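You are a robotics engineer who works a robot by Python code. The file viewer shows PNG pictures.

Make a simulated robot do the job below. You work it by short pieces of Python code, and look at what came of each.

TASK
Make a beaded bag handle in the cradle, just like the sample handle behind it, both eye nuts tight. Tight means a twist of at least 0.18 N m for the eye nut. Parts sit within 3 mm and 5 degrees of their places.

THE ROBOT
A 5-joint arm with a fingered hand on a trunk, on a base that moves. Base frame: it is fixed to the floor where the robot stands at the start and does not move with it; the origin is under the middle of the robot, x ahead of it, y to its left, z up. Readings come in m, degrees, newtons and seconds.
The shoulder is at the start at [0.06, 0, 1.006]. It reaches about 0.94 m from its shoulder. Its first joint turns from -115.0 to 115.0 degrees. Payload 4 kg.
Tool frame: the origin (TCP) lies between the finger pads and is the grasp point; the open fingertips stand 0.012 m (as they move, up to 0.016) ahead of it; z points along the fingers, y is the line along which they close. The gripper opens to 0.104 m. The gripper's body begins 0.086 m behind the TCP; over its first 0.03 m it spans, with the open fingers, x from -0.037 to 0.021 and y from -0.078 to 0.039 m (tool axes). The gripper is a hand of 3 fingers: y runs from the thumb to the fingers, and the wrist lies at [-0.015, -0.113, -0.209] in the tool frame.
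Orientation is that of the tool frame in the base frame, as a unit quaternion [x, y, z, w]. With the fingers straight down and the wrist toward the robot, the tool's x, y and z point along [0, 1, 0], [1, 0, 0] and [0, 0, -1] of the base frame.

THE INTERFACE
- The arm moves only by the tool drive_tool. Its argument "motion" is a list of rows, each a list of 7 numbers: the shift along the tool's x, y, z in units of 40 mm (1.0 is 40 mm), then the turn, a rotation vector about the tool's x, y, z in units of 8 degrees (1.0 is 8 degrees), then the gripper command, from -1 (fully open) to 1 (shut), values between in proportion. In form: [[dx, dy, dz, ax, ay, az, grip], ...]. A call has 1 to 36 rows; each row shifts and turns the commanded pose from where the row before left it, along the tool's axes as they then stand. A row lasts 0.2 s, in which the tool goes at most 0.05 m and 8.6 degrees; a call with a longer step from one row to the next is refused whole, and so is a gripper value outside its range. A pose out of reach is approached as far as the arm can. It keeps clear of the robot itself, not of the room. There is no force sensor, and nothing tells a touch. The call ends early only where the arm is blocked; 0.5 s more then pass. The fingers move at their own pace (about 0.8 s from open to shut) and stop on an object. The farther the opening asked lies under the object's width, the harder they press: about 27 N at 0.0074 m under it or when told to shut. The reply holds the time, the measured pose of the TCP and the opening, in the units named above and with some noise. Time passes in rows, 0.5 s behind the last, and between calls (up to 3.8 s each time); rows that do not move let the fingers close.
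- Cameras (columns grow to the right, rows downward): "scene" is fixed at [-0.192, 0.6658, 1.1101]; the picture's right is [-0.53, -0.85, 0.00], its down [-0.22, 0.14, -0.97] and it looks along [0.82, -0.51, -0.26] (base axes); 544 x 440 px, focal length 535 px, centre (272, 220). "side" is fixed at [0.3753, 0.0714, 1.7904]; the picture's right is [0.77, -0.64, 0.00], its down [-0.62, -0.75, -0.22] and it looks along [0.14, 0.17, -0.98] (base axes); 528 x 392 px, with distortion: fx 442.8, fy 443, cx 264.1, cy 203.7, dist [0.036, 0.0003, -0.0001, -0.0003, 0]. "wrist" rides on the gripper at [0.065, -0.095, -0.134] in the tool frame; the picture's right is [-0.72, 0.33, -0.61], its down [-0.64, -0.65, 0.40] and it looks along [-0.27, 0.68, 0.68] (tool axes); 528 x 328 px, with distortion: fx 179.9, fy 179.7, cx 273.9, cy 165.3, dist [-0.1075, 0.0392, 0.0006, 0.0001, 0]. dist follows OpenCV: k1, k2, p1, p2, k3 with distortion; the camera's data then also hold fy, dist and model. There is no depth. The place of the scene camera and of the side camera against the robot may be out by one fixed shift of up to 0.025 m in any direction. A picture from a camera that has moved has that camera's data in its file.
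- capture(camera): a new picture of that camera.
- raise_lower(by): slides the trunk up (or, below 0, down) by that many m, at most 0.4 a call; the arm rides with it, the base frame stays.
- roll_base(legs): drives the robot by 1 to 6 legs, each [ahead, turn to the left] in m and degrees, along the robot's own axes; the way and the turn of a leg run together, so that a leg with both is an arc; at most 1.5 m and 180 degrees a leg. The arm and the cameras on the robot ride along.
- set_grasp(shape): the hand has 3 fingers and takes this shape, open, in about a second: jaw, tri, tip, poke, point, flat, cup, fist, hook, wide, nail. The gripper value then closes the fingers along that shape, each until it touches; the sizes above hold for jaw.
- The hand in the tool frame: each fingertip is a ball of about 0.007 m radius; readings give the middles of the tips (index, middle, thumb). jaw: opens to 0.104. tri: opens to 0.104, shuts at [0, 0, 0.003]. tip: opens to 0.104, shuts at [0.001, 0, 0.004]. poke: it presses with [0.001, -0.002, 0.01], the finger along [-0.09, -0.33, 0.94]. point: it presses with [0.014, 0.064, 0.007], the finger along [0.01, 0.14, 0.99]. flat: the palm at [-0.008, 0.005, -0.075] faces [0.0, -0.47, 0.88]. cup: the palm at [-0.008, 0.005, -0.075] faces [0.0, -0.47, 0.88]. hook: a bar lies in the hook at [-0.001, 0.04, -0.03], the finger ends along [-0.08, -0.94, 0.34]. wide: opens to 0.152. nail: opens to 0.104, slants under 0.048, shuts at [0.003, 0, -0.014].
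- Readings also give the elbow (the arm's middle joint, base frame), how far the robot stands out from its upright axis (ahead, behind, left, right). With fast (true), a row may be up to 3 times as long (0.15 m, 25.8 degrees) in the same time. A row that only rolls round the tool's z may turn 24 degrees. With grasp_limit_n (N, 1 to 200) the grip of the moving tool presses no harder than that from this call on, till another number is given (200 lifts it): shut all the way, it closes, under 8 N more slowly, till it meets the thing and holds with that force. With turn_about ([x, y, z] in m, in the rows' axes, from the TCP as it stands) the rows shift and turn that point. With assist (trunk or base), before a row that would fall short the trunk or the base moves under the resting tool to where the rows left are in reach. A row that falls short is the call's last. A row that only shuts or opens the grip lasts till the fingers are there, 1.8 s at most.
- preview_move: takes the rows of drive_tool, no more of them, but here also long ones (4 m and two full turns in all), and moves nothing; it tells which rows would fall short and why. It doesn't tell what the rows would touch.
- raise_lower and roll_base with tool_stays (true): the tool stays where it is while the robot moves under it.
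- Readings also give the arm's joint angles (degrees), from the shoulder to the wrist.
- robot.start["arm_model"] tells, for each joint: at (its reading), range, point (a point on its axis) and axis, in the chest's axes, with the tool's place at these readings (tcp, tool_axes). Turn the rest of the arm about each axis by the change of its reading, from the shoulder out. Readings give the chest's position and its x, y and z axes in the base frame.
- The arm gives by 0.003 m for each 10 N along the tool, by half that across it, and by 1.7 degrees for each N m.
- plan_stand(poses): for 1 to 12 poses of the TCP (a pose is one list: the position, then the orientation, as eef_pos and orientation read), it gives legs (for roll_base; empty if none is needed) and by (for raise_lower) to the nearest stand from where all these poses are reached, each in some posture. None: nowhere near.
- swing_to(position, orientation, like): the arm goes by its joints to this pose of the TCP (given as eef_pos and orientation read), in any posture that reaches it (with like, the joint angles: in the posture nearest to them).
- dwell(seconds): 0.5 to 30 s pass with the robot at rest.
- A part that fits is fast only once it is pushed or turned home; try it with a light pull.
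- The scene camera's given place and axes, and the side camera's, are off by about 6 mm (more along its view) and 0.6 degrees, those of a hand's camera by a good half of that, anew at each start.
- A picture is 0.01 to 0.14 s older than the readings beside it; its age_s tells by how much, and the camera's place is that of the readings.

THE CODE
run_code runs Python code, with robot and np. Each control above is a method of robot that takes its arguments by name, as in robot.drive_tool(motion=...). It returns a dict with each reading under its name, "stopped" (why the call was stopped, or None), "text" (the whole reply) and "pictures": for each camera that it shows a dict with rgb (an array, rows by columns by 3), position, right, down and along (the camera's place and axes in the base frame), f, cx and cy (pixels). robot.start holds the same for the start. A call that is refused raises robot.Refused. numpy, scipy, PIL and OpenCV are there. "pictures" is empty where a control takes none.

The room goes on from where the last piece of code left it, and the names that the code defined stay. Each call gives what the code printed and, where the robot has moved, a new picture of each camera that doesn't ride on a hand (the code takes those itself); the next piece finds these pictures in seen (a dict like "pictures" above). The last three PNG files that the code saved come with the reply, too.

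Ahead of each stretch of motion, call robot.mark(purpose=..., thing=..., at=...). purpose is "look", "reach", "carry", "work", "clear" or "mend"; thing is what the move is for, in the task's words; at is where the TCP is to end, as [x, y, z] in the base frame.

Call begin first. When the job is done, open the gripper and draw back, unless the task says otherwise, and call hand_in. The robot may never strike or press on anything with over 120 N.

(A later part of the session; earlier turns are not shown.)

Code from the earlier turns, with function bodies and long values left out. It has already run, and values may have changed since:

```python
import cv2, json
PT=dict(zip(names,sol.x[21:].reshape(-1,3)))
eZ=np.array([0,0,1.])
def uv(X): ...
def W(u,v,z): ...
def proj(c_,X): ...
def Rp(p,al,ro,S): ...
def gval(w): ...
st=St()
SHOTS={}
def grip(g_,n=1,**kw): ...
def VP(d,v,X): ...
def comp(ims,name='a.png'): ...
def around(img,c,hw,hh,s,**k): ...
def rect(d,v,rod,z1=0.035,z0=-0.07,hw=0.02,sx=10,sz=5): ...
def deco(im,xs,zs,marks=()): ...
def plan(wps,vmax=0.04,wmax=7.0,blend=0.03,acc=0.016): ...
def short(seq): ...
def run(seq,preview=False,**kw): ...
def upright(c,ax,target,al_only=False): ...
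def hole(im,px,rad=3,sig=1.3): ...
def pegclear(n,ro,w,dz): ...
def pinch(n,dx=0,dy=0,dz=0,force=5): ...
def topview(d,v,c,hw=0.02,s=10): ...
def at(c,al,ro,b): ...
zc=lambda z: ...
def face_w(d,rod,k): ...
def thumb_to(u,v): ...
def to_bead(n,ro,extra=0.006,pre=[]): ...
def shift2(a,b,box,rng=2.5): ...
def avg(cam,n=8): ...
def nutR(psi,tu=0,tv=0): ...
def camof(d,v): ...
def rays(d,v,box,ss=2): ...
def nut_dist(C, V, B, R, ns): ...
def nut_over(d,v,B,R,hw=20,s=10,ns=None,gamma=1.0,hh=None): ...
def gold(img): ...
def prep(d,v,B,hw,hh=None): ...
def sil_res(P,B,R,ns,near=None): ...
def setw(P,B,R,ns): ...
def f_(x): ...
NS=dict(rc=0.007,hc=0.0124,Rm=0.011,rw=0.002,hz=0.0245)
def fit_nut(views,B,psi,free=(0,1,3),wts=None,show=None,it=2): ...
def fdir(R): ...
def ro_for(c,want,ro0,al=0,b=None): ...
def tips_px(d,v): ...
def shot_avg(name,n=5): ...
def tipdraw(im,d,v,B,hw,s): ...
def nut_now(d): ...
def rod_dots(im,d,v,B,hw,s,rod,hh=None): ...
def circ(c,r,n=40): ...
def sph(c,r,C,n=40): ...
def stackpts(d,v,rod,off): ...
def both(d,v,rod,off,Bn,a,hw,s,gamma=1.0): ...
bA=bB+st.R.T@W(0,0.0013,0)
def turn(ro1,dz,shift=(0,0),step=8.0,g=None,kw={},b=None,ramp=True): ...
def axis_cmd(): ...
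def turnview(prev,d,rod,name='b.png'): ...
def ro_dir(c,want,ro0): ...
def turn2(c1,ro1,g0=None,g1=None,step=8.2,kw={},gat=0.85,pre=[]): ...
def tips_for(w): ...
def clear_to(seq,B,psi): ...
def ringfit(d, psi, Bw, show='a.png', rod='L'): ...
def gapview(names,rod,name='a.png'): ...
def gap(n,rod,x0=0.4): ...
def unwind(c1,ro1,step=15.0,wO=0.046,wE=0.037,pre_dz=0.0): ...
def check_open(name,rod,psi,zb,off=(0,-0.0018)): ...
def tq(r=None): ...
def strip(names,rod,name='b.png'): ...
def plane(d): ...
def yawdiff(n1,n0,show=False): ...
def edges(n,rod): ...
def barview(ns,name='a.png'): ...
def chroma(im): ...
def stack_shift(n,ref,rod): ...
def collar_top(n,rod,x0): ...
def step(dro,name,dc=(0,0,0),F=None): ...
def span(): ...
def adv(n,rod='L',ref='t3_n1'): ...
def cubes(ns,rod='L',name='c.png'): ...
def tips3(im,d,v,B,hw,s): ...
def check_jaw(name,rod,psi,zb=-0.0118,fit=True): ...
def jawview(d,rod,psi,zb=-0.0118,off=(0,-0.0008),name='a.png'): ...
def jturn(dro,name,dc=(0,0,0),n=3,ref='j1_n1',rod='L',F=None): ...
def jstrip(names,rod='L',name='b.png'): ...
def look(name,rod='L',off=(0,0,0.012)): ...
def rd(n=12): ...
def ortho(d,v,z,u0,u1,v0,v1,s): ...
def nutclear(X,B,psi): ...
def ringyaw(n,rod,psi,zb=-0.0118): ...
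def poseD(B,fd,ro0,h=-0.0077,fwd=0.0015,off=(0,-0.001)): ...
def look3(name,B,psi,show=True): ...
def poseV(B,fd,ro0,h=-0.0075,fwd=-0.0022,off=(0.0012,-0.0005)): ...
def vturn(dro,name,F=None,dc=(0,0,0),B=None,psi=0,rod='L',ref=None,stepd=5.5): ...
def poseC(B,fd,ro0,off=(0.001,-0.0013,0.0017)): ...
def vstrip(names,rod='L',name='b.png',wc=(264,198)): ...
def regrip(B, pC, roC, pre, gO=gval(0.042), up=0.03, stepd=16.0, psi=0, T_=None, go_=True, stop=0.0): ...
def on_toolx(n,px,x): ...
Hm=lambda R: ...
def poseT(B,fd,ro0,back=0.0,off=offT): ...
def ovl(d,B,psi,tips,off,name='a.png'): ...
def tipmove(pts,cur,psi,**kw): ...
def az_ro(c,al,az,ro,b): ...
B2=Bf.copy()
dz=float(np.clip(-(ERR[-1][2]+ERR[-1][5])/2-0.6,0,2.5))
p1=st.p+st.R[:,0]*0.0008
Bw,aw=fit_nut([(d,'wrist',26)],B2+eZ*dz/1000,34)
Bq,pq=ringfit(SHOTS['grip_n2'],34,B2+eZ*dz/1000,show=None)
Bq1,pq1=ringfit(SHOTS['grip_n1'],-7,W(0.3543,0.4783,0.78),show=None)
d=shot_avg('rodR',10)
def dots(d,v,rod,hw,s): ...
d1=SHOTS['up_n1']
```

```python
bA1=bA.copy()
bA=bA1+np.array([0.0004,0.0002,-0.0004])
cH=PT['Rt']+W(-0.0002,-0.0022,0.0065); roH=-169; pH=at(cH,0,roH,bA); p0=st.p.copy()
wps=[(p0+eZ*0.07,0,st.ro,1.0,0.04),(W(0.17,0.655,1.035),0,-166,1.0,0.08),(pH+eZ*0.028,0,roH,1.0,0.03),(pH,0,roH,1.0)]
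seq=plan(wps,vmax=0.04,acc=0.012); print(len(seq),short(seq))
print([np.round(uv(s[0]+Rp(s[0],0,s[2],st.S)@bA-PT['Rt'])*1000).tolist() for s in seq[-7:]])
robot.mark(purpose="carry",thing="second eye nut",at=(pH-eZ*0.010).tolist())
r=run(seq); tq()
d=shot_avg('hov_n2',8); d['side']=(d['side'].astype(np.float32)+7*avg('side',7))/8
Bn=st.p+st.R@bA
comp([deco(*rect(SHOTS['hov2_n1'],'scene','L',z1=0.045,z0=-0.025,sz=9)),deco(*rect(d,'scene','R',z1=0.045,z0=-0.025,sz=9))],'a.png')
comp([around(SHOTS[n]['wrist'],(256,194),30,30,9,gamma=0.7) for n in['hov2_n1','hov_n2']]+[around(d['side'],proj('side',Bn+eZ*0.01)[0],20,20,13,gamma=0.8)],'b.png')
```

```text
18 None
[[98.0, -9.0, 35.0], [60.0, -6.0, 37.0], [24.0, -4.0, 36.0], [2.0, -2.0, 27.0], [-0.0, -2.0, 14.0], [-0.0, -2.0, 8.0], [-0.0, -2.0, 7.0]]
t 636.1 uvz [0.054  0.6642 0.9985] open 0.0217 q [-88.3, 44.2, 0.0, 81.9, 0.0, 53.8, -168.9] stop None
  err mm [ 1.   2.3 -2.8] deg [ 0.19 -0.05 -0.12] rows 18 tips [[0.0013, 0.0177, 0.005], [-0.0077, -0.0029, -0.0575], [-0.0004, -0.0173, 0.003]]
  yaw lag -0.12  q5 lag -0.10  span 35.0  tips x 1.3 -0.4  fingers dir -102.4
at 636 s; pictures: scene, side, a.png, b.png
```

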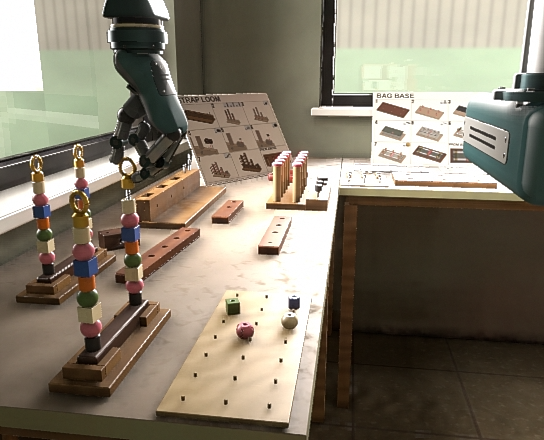

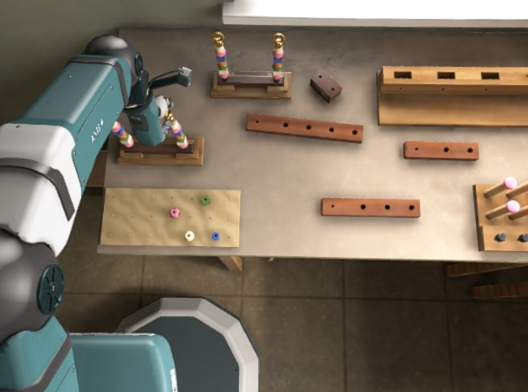

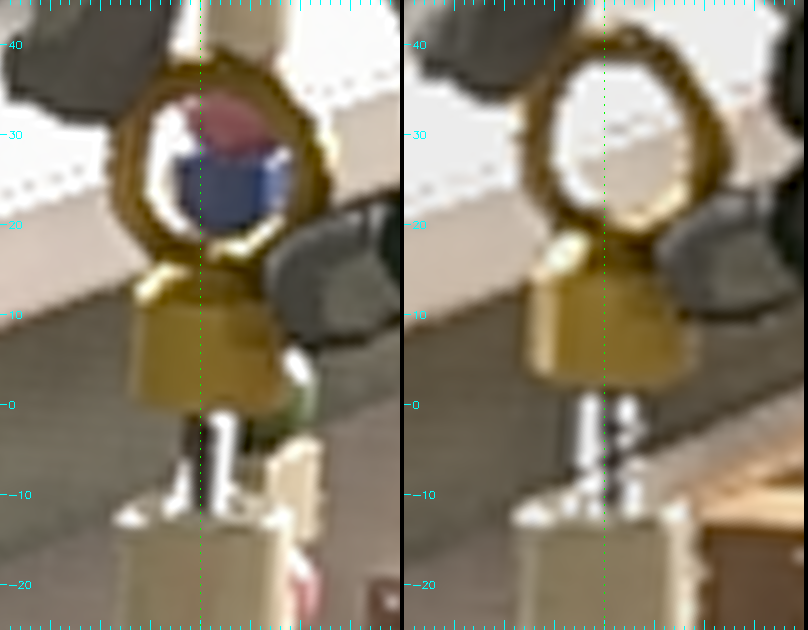

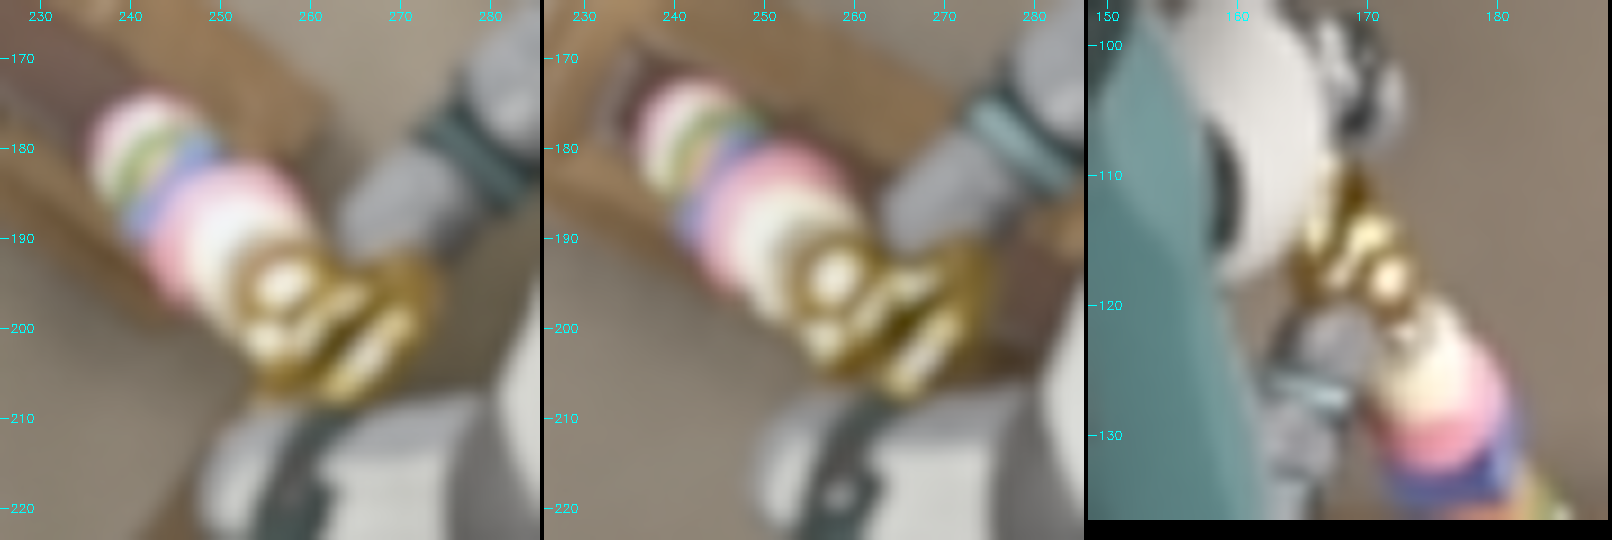

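```python
p0=st.p.copy()
seq=[(p0+W(0.0004*min(1,2*x),-0.0003*min(1,2*x),-0.0075*x),0,st.ro,1.0) for x in(0.2,0.45,0.7,0.9,1.0)]
r=run(seq); tq()
d=shot_avg('in_n2',6); d['side']=(d['side'].astype(np.float32)+5*avg('side',5))/6
print([np.round(stack_shift('in_n2','rodR',r_),2) for r_ in 'LR'])
comp([deco(*rect(SHOTS['in2_n1'],'scene','L',z1=0.045,z0=-0.025,sz=9)),deco(*rect(d,'scene','R',z1=0.045,z0=-0.025,sz=9))],'a.png')
comp([around(SHOTS[n]['wrist'],(256,194),30,30,9,gamma=0.7) for n in['in2_n1','hov_n2','in_n2']],'b.png')
```

```text
t 637.5 uvz [0.0535 0.6616 0.9929] open 0.0217 q [-88.2, 44.7, 0.0, 82.4, 0.0, 52.7, -169.0] stop None
  err mm [ 0.1  0.  -0.9] deg [ 0.19 -0.05 -0.08] rows 5 tips [[0.0013, 0.0177, 0.005], [-0.0077, -0.0029, -0.0575], [-0.0004, -0.0173, 0.003]]
  yaw lag -0.08  q5 lag 0.00  span 35.0  tips x 1.3 -0.4  fingers dir -102.4
[array([-0.18,  1.12]), array([0.19, 0.93])]
at 637 s; pictures: scene, side, a.png, b.png
```

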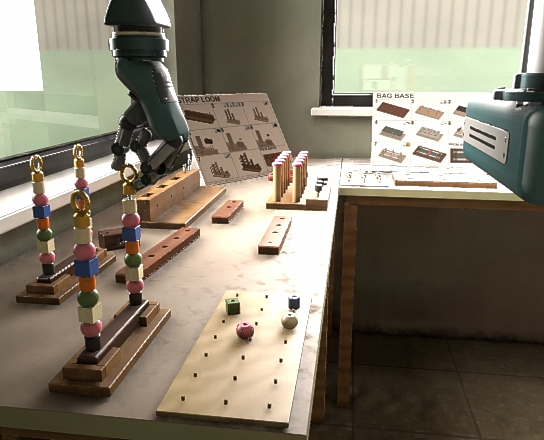

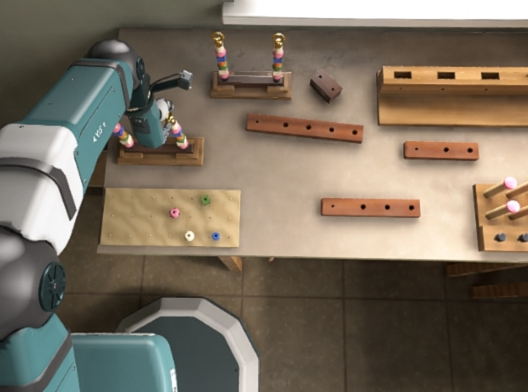

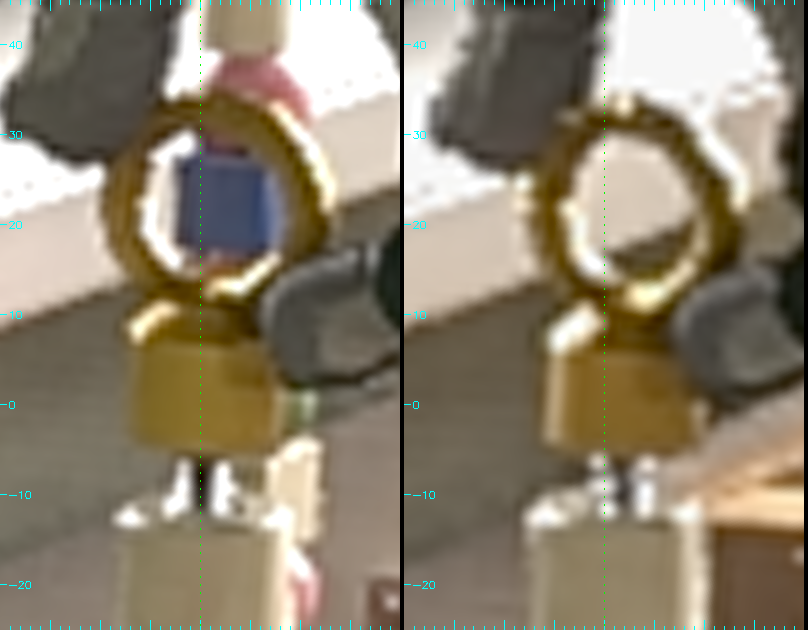

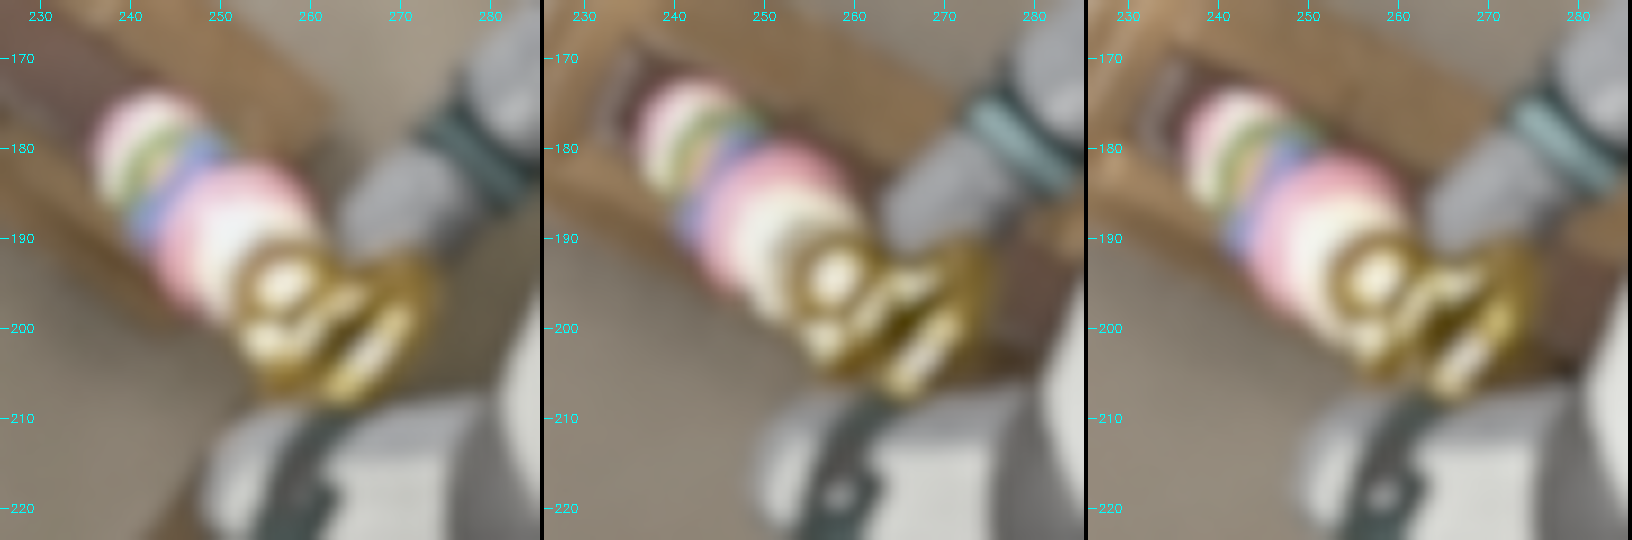

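```python
def stroke(ro1,c1,b,fz=1.0,step=7.9,F=None,g=None,fxy=0.3):
    c0=st.p+st.R@b; ro0=st.ro; D=abs(ro1-ro0); head=[0.45,0.8]; tail=[0.7,0.3]
    n=max(0,int(np.ceil(D/step-sum(head)-sum(tail)))); w=np.array(head+[1.0]*n+tail); f=np.cumsum(w)/w.sum(); seq=[]
    for x in f:
        c=c0+(c1-c0)*min(1,x/fxy); c[2]=c0[2]+(c1[2]-c0[2])*min(1,x/fz); ro=ro0+(ro1-ro0)*x; seq.append((at(c,0,ro,b),0,ro,st.g if g is None else g))
    for i in range(0,len(seq),36):
        s_=short(seq[i:i+36])
        if s_: raise RuntimeError(s_)
        r=run(seq[i:i+36],**({} if F is None else dict(grasp_limit_n=F)))
    tq(); return r
def viewR(name,prev=None):
    d=shot_avg(name,6); print('shift L,R',[np.round(stack_shift(name,'rodR',r_),2) for r_ in 'LR'])
    try: print('gap',gap(name,'R',0.6))
    except Exception as e: print('gap?',e)
    ns=([prev] if prev else [])+[name]
    comp([deco(*rect(SHOTS[n],'scene','R',z1=0.045,z0=-0.025,sz=8,sx=8)) for n in ns]+[around(SHOTS[n]['wrist'],(260,196),28,35,8,gamma=0.7) for n in ns],'a.png'); return d
cT=PT['Rt']+W(0.0001,-0.0017,-0.0056)
robot.mark(purpose="work",thing="second eye nut",at=at(cT,0,169,bA).tolist())
stroke(-70,cT,bA,fz=0.55); d=viewR('a1','in_n2')
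```

```text
t 641.0 uvz [0.0514 0.667  0.9889] open 0.0166 q [-88.9, 56.2, 0.0, 61.4, 0.0, 62.4, -70.1] stop None
  err mm [-0.6 -0.6 -0.3] deg [ 0.03  0.04 -0.08] rows 15 tips [[0.0014, 0.0089, 0.0022], [-0.0081, -0.0024, -0.0566], [0.0, -0.0092, 0.0]]
  yaw lag -0.08  q5 lag 0.10  span 18.1  tips x 1.4 0.0  fingers dir 159.3
shift L,R [array([ 2.25, -1.02]), array([ 1.94, -2.13])]
gap (np.float64(-8.05), np.float64(-32.95), np.float64(24.9))
at 642 s; pictures: scene, side, a.png
```

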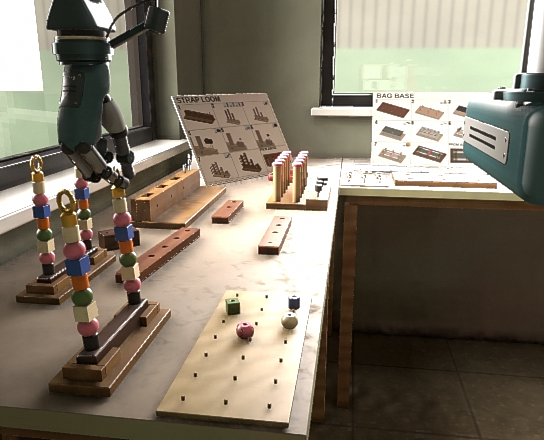

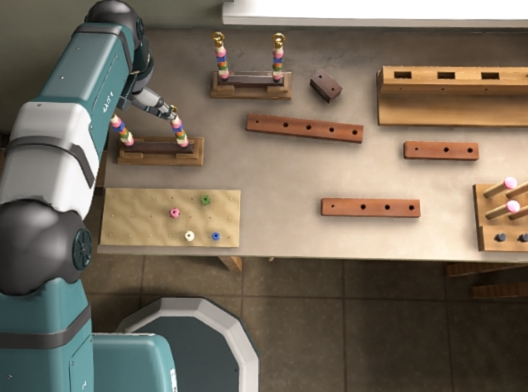

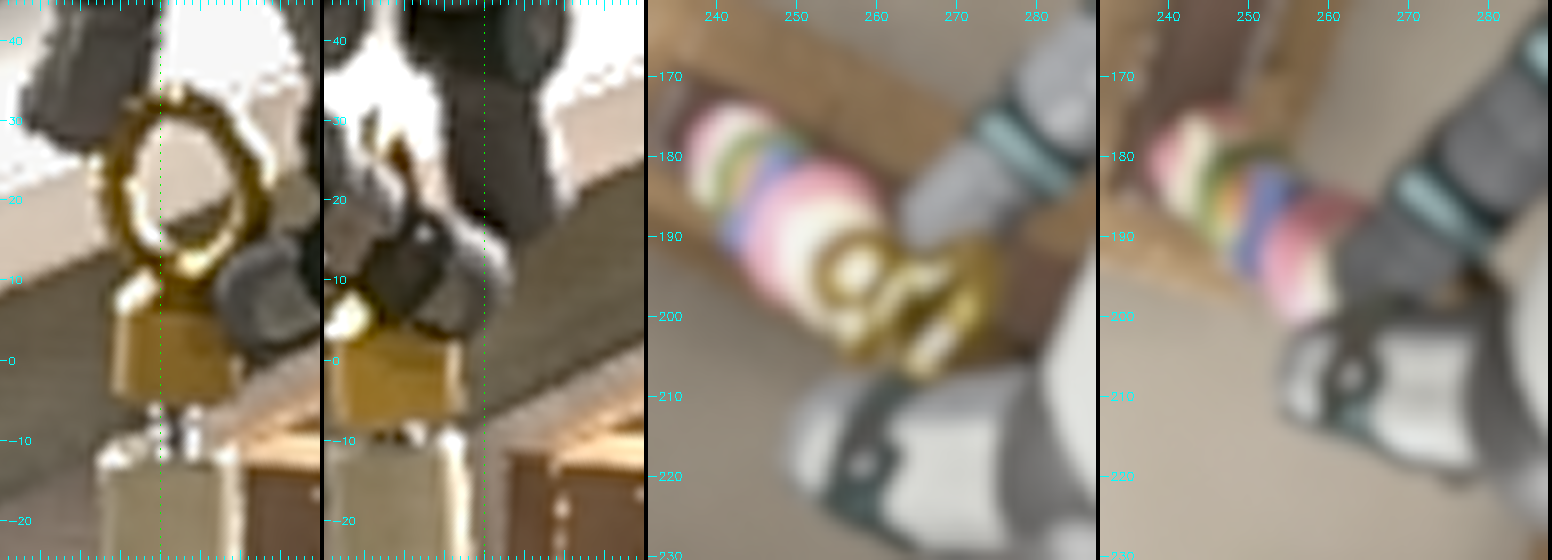

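```python
d=SHOTS['a1']; d['side']=(d['side'].astype(np.float32)+7*avg('side',7))/8
comp([around(d['scene'],(120,182),30,30,9,gamma=0.7),around(d['side'],(168,112),20,20,14,gamma=0.8),around(d['wrist'],(268,196),30,30,9,gamma=0.6)],'a.png')
```

```text
at 642 s; pictures: a.png
```

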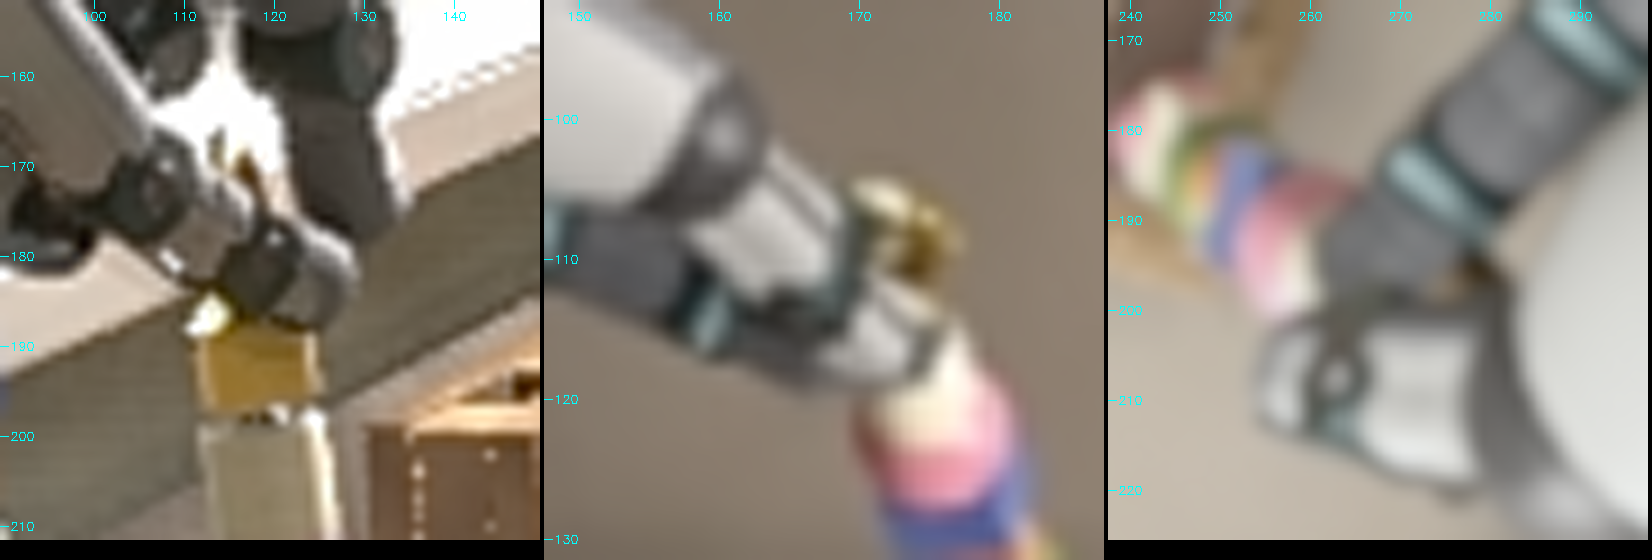

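```python
for n,zb in [('t3_n1',-0.0085),('t7_n1',-0.0087),('u1_n1',-0.009),('u2_n1',-0.0097),('u3_n1',-0.0105),('u4_n1',-0.011),('u5_n1',-0.011)]:
    d=SHOTS[n]; R=d['cmd'][1]; best=None
    for ld in(-30,0,30):
        Bw=PT['Lt']+W(0.0,-0.002,zb+0.0005)
        P=setw(prep(d,'wrist',Bw,24),Bw,nutR(fdir(R)-ld),NS)
    Bf_,a_=ringyaw(n,'L',fdir(R)-5,zb)
ns=['t3_n1','t7_n1','u1_n1','u2_n1','u3_n1','u4_n1','u5_n1']; ng=['t4_n1','t8_n1','g1_n1','g2_n1','g3_n1','g4_n1','g5_n1']; ne=['t5_n1','t10_n1','s2_n1','s13_n1','s18_n1','s19_n1','s27_n1']
comp([np.vstack([around(SHOTS[n]['wrist'],(263,200),20,20,6,gamma=0.7) for n in t]) for t in zip(ns,ng,ne)],'a.png')
```

```text
nut [-0.0686  0.6654  0.9592] yaw,tilt [111.2   0.    0. ] mse 0.248
t3_n1 ring yaw 111.2 lead 44.8 centre in tool [ 0.4 -0.5  3.8]
nut [-0.0689  0.666   0.959 ] yaw,tilt [52.1  0.   0. ] mse 0.22
t7_n1 ring yaw 52.1 lead 23.9 centre in tool [-0.4  1.4  6.1]
nut [-0.0694  0.6658  0.9587] yaw,tilt [-103.9    0.     0. ] mse 0.291
u1_n1 ring yaw -103.9 lead 14.0 centre in tool [-0.1  1.4  5.9]
nut [-0.069   0.6646  0.958 ] yaw,tilt [-104.2    0.     0. ] mse 0.298
u2_n1 ring yaw -104.2 lead 15.2 centre in tool [0.3 2.  4.8]
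nut [-0.0678  0.6656  0.9572] yaw,tilt [78.4  0.   0. ] mse 0.322
u3_n1 ring yaw 78.4 lead 16.6 centre in tool [-1.2  1.4  6.3]
nut [-0.0684  0.6656  0.9567] yaw,tilt [-109.8    0.     0. ] mse 0.266
u4_n1 ring yaw -109.8 lead 17.8 centre in tool [1.  2.1 7.1]
nut [-0.0683  0.6648  0.9567] yaw,tilt [-113.5    0.     0. ] mse 0.343
u5_n1 ring yaw -113.5 lead 16.6 centre in tool [-0.5  2.6  6.5]
at 642 s; pictures: a.png
```

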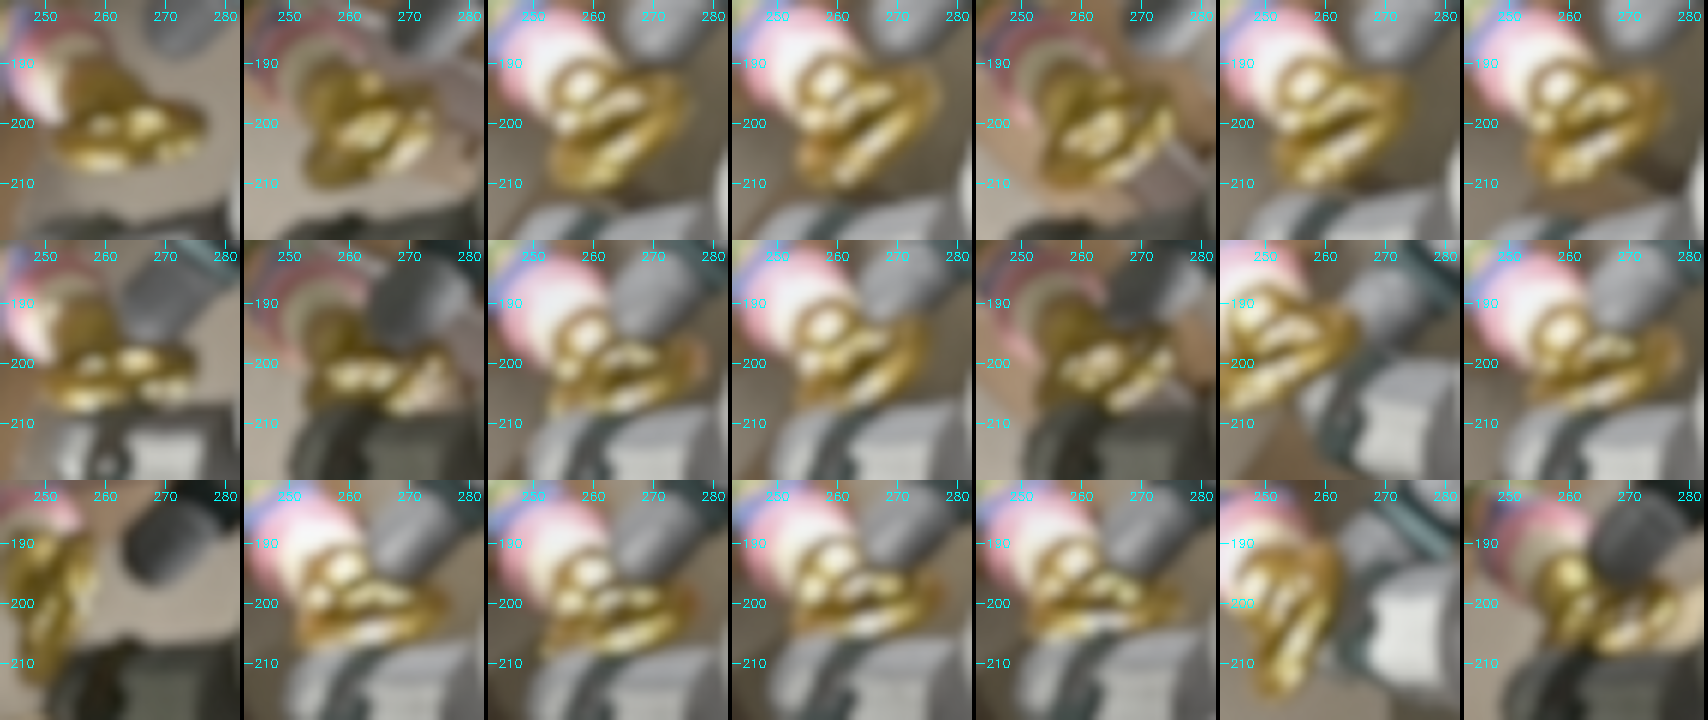

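```python
bG=np.array([-0.0006,0.0015,0.0057])
def ringc(zb,off=(0.0,-0.0022)): return PT['Rt']+W(off[0],off[1],zb+0.0005+NS['hz'])
cR=ringc(-0.0085); roG=ro_for(cR,182,-92,0,bG); pG=at(cR,0,roG,bG); print(uv(pG),roG,uv(st.p))
p0=st.p.copy(); ro0=st.ro
seq=[(p0,0,ro0,gval(0.046))]+[(p0+(pG-p0)*x,0,ro0+(roG-ro0)*x,gval(0.046)) for x in(0.1,0.35,0.65,0.9,1.0)]
print(short(seq))
robot.mark(purpose="mend",thing="second eye nut",at=pG.tolist())
r=run(seq); tq()
d,Bf,ps=check_open('a2','R',160,-0.0085,off=(0,-0.0022)); print([np.round(stack_shift('a2','rodR',r_),2) for r_ in 'LR'])
```

```text
[0.05257867 0.66433806 0.98921758] -91.9800557881365 [0.05200808 0.6675455  0.98919983]
None
t 644.7 uvz [0.052  0.6651 0.9885] open 0.0464 q [-89.7, 52.9, 0.0, 67.7, 0.0, 58.9, -92.0] stop None
  err mm [-0.6  0.7 -0.7] deg [ 0.5  -0.05 -0.06] rows 6 tips [[0.0005, 0.0301, 0.0032], [-0.009, -0.003, -0.0474], [-0.0005, -0.0307, 0.0031]]
  yaw lag -0.06  q5 lag 0.02  span 60.8  tips x 0.5 -0.5  fingers dir -178.0
nut [0.0552 0.6653 0.9593] yaw,tilt [189.9   0.    0. ] mse 0.267
lead -7.9 ring centre in tool [-0.9  1.2  5.9] axis [ 0.4 -1.9 -8. ] gap (np.float64(-8.15), np.float64(-30.85), np.float64(22.7))
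[array([ 0.09, -0.17]), array([ 0.22, -0.06])]
at 645 s; pictures: scene, side, a.png
```

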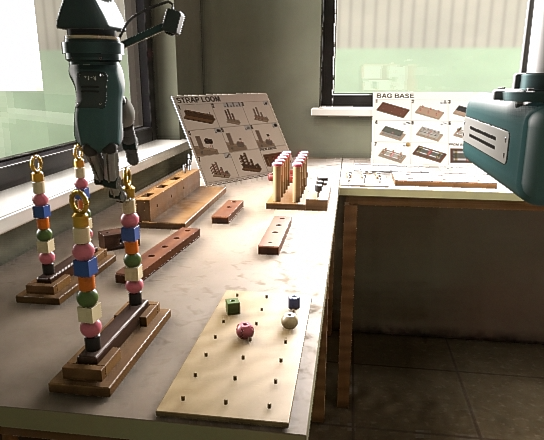

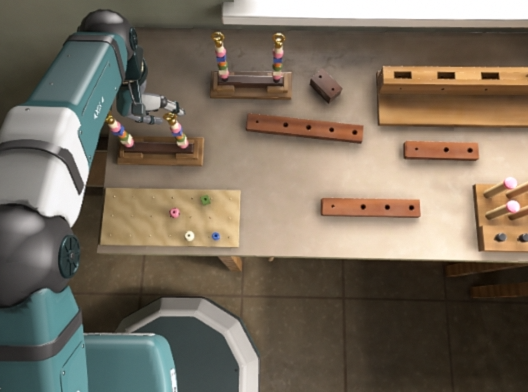

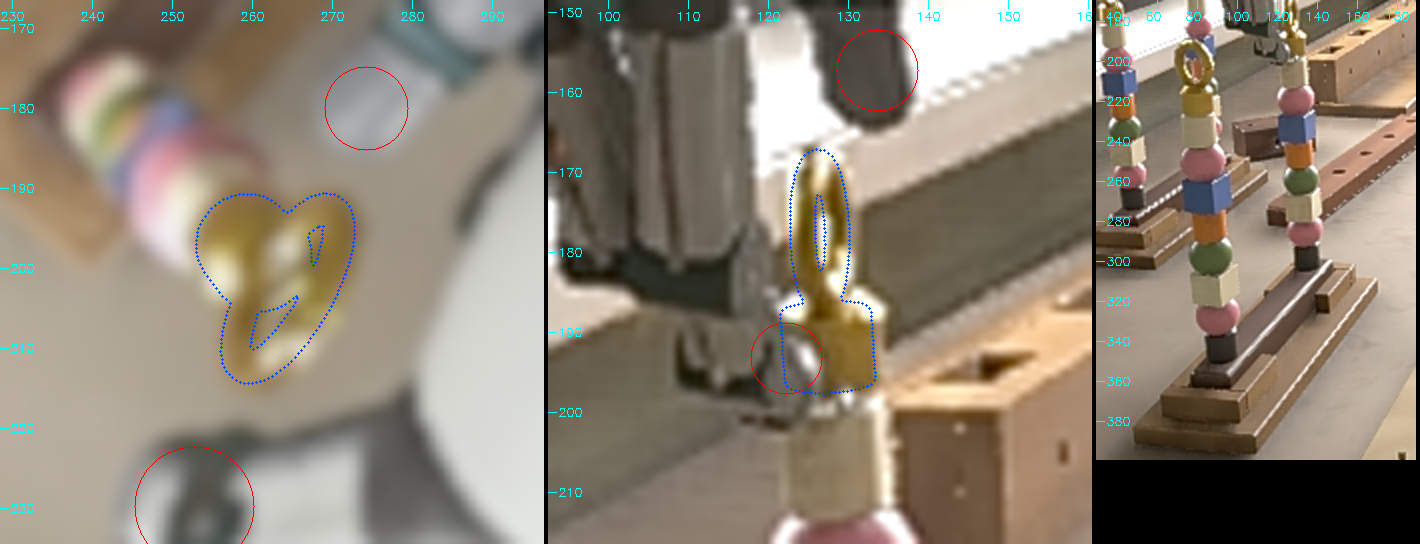

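```python
for n in ['t3_n1','t7_n1','u1_n1','u2_n1','u3_n1','u4_n1','u5_n1']: print(n,gap(n,'L'))
comp([deco(*rect(SHOTS[n],'scene',r_,z1=0.012,z0=-0.036,hw=0.014,sz=14,sx=10)) for n,r_ in [('t3_n1','L'),('u1_n1','L'),('u2_n1','L'),('u5_n1','L'),('a2','R')]],'b.png')
```

```text
t3_n1 (np.float64(-9.95), np.float64(-31.35), np.float64(21.4))
t7_n1 (np.float64(-10.55), np.float64(-31.55), np.float64(21.0))
u1_n1 (np.float64(-10.95), np.float64(-31.55), np.float64(20.6))
u2_n1 (np.float64(-13.65), np.float64(-31.75), np.float64(18.1))
u3_n1 (np.float64(-13.45), np.float64(-31.35), np.float64(17.9))
u4_n1 (np.float64(-13.95), np.float64(-31.25), np.float64(17.3))
u5_n1 (np.float64(-13.75), np.float64(-31.25), np.float64(17.5))
at 645 s; pictures: b.png
```

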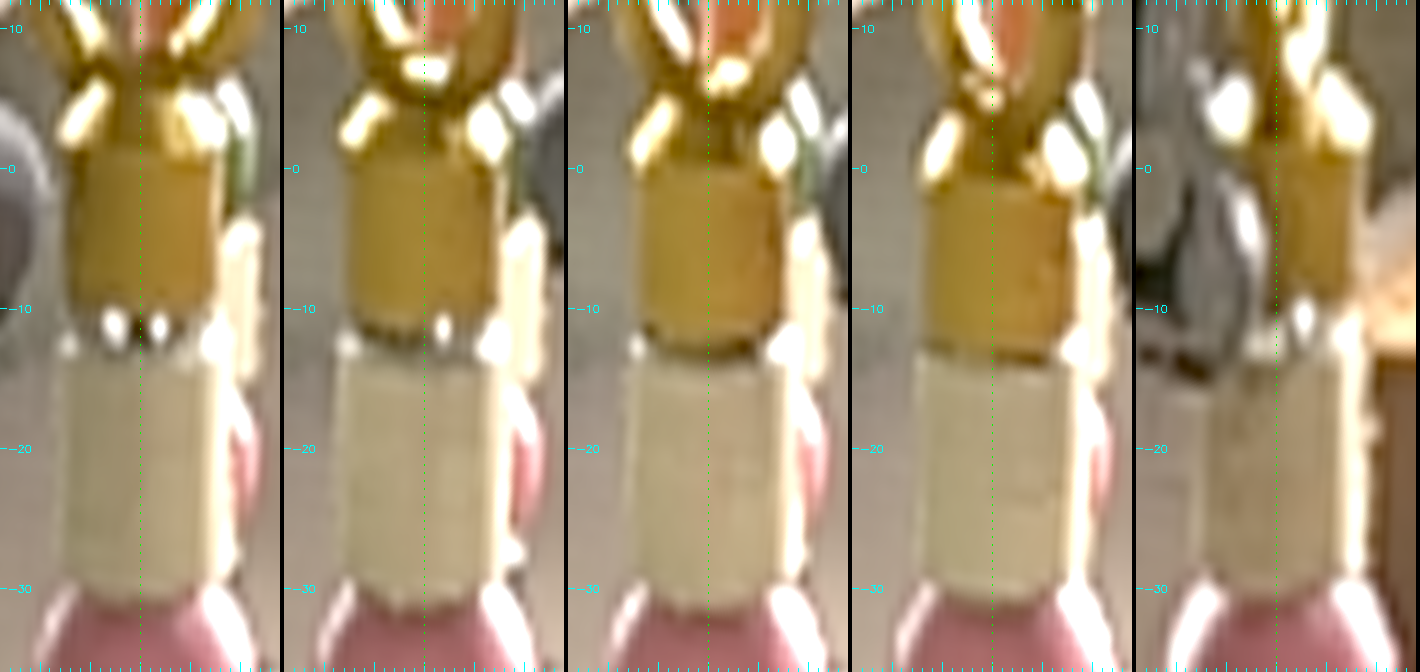

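```python
cR=ringc(-0.0082,(0.0002,-0.0020)); roG=ro_for(cR,212,-121,0,bG); pG=at(cR,0,roG,bG)
c0=st.p+st.R@bG; ro0=st.ro
seq=[(at(c0+(cR-c0)*x,0,ro0+(roG-ro0)*x,bG),0,ro0+(roG-ro0)*x,gval(0.046 if x<0.6 else 0.037)) for x in(0.15,0.4,0.65,0.88,1.0,1.0)]
print(short(seq))
robot.mark(purpose="reach",thing="second eye nut",at=pG.tolist())
r=run(seq); tq()
d,Bf,ps=check_open('a3','R',190,-0.0082,off=(0,-0.0020))
```

```text
None
t 646.1 uvz [0.0526 0.6637 0.9875] open 0.0373 q [-89.8, 49.2, 0.0, 74.8, 0.0, 55.5, -122.0] stop None
  err mm [-0.8  0.2 -2. ] deg [0.66 0.11 0.1 ] rows 6 tips [[0.0001, 0.0242, 0.0037], [-0.009, -0.003, -0.0474], [0.0004, -0.0267, 0.0035]]
  yaw lag 0.10  q5 lag 0.14  span 50.9  tips x 0.1 0.4  fingers dir -148.0
nut [0.0548 0.666  0.9596] yaw,tilt [191.2   0.    0. ] mse 0.312
lead 20.8 ring centre in tool [-1.3  1.3  5.9] axis [ 0.1 -1.2 -7.7] gap (np.float64(-6.45), np.float64(-30.95), np.float64(24.5))
at 646 s; pictures: scene, side, a.png
```

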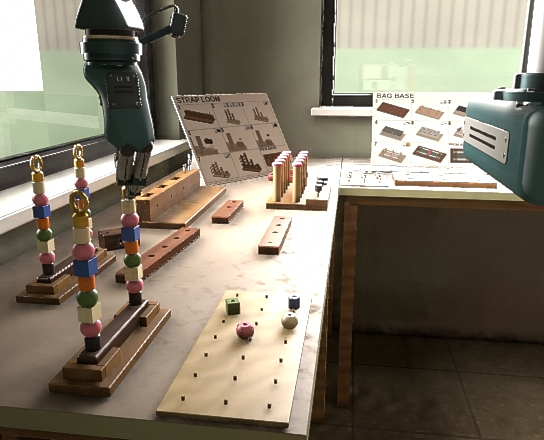

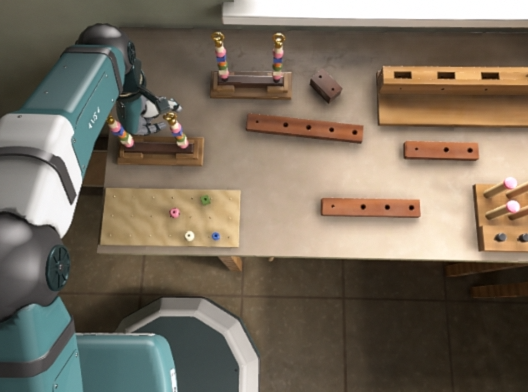

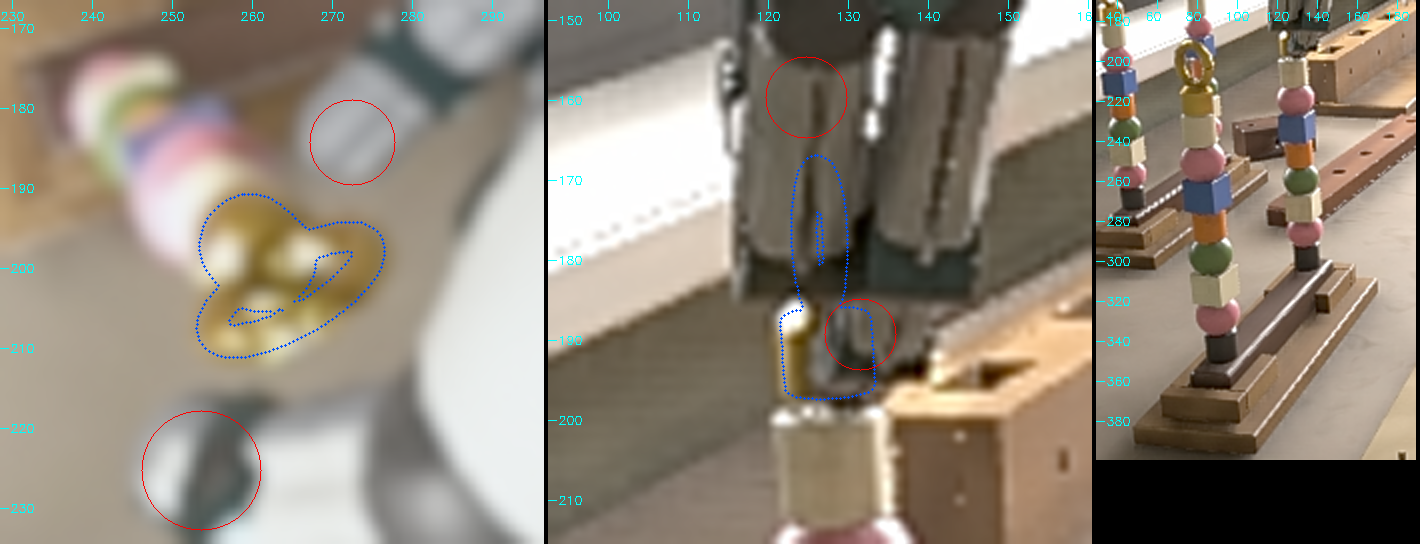

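```python
r=grip(1.0,grasp_limit_n=6); tq(); d=viewR('a4','a3')
```

```text
t 647.4 uvz [0.0526 0.6637 0.9875] open 0.0209 q [-89.8, 49.2, 0.0, 74.7, 0.0, 55.6, -121.9] stop None
  err mm [-0.8  0.1 -2. ] tips [[-0.0003, 0.0159, 0.0045], [-0.0093, -0.0037, -0.0487], [-0.0006, -0.0194, 0.0027]]
  yaw lag 0.05  q5 lag 0.04  span 35.3  tips x -0.3 -0.6  fingers dir -148.0
shift L,R [array([0.1 , 0.07]), array([ 0.28, -0.04])]
gap (np.float64(-8.95), np.float64(-30.95), np.float64(22.0))
at 647 s; pictures: scene, side, a.png
```

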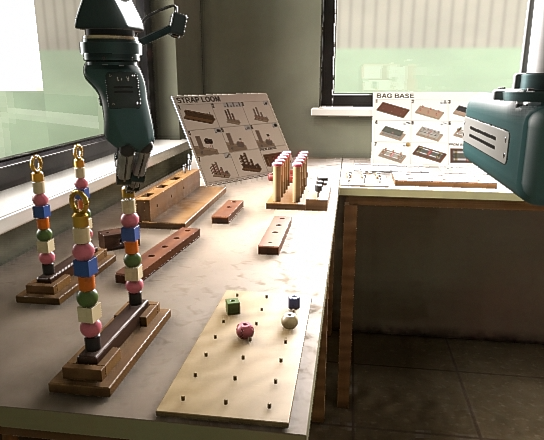

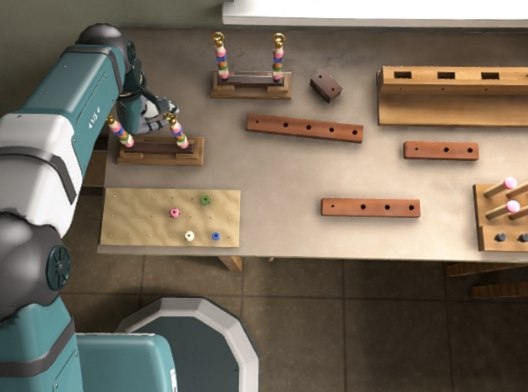

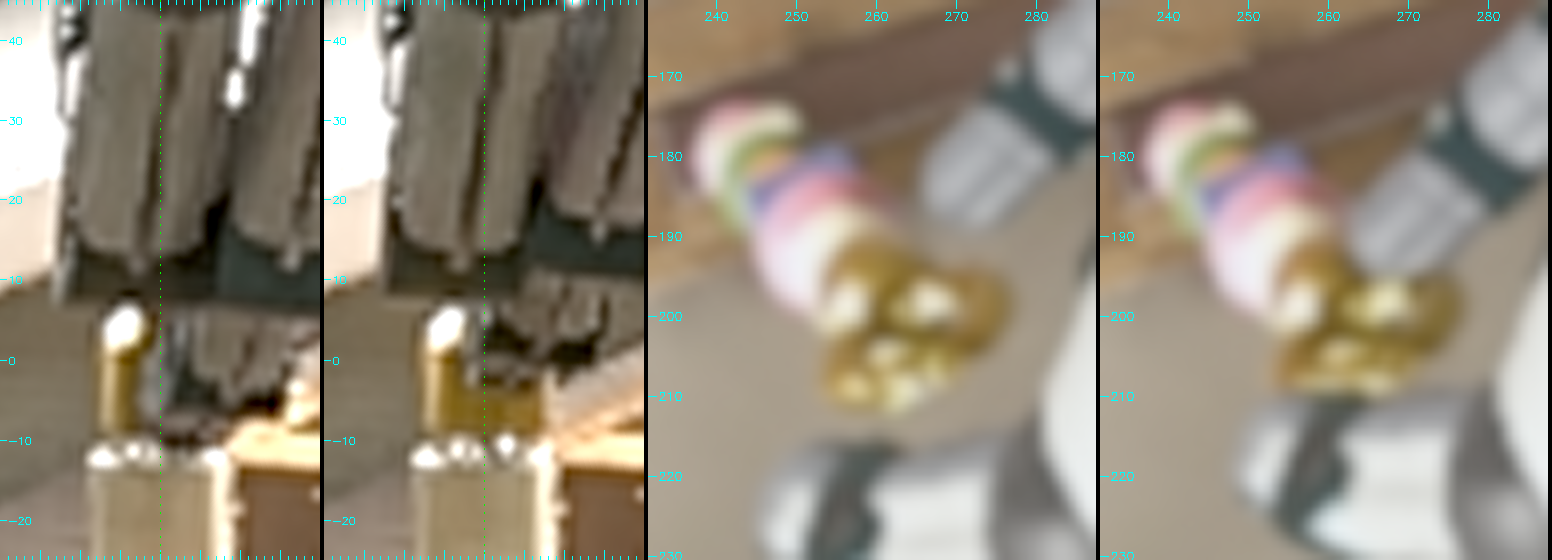

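```python
bS=np.array([-0.0004,0.0015,0.0057])
def full(ro1,c1,b=None,F=12,parts=2,step=8.3):
    b=bS if b is None else b
    c0=st.p+st.R@b; ro0=st.ro; D=abs(ro1-ro0); head=[0.45,0.8]; tail=[0.7,0.3]
    n=max(0,int(np.ceil(D/step-sum(head)-sum(tail)))); w=np.array(head+[1.0]*n+tail); f=np.cumsum(w)/w.sum(); seq=[]
    for x in f:
        c=c0+(c1-c0)*min(1,x/0.25); c[2]=c0[2]+(c1[2]-c0[2])*x; ro=ro0+(ro1-ro0)*x; seq.append((at(c,0,ro,b),0,ro,1.0))
    k=int(np.ceil(len(seq)/parts))
    for i in range(0,len(seq),k):
        s_=short(seq[i:i+k])
        if s_: raise RuntimeError(s_)
        r=run(seq[i:i+k],grasp_limit_n=F); tq()
        if not 25<span()<38: print('GRIP LOST'); return False
    return True
c1=ringc(-0.0082,(0.0,-0.0018))-eZ*0.0005
robot.mark(purpose="work",thing="second eye nut",at=at(c1,0,169,bS).tolist())
ok=full(169,c1); d=viewR('a5','a4')
```

```text
Traceback (most recent call last):
  File "code310", line 17, in <module>
    ok=full(169,c1); d=viewR('a5','a4')
  File "code310", line 12, in full
    r=run(seq[i:i+k],grasp_limit_n=F); tq()
  File "code67", line 10, in run
    r=_run(seq,preview,**kw)
  File "code12", line 43, in run
    r=robot.drive_tool(motion=rows,**kw)
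Refused: row 9 steps farther than a row can; nothing moved
at 647 s; pictures: scene, side
```

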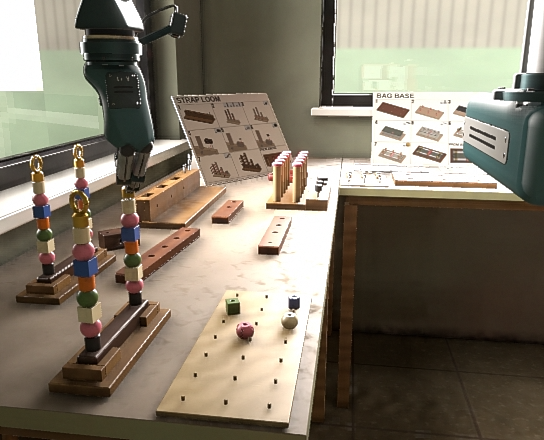

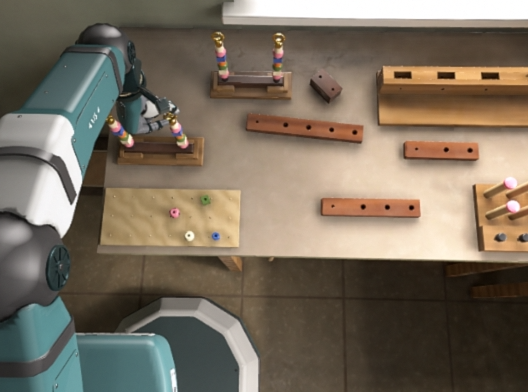

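```python
ok=full(169,c1,step=7.9); d=viewR('a5','a4')
```

```text
t 651.9 uvz [0.0574 0.6691 0.9877] open 0.0159 q [-83.2, 55.5, 0.0, 62.5, 0.0, 61.4, 28.5] stop None
  err mm [ 1.6  1.6 -1.6] deg [ 0.62 -0.12 -0.26] rows 20 tips [[-0.0002, 0.0131, 0.0041], [-0.0094, -0.0037, -0.0589], [0.001, -0.0174, 0.0031]]
  yaw lag -0.26  q5 lag -0.05  span 30.5  tips x -0.2 1.0  fingers dir 55.1
t 656.2 uvz [0.0557 0.6623 0.9892] open 0.0157 q [-86.8, 44.5, 0.0, 83.5, 0.0, 52.1, 169.3] stop None
  err mm [ 0.2 -0.9  0.2] deg [-0.02 -0.01 -0.29] rows 19 tips [[-0.0002, 0.0131, 0.0041], [-0.0094, -0.0037, -0.0589], [-0.0002, -0.0172, 0.003]]
  yaw lag -0.29  q5 lag -0.30  span 30.3  tips x -0.2 -0.2  fingers dir -81.9
shift L,R [array([-0.26, -0.2 ]), array([-0.06,  0.19])]
gap (np.float64(-10.45), np.float64(-31.35), np.float64(20.9))
at 656 s; pictures: scene, side, a.png
```

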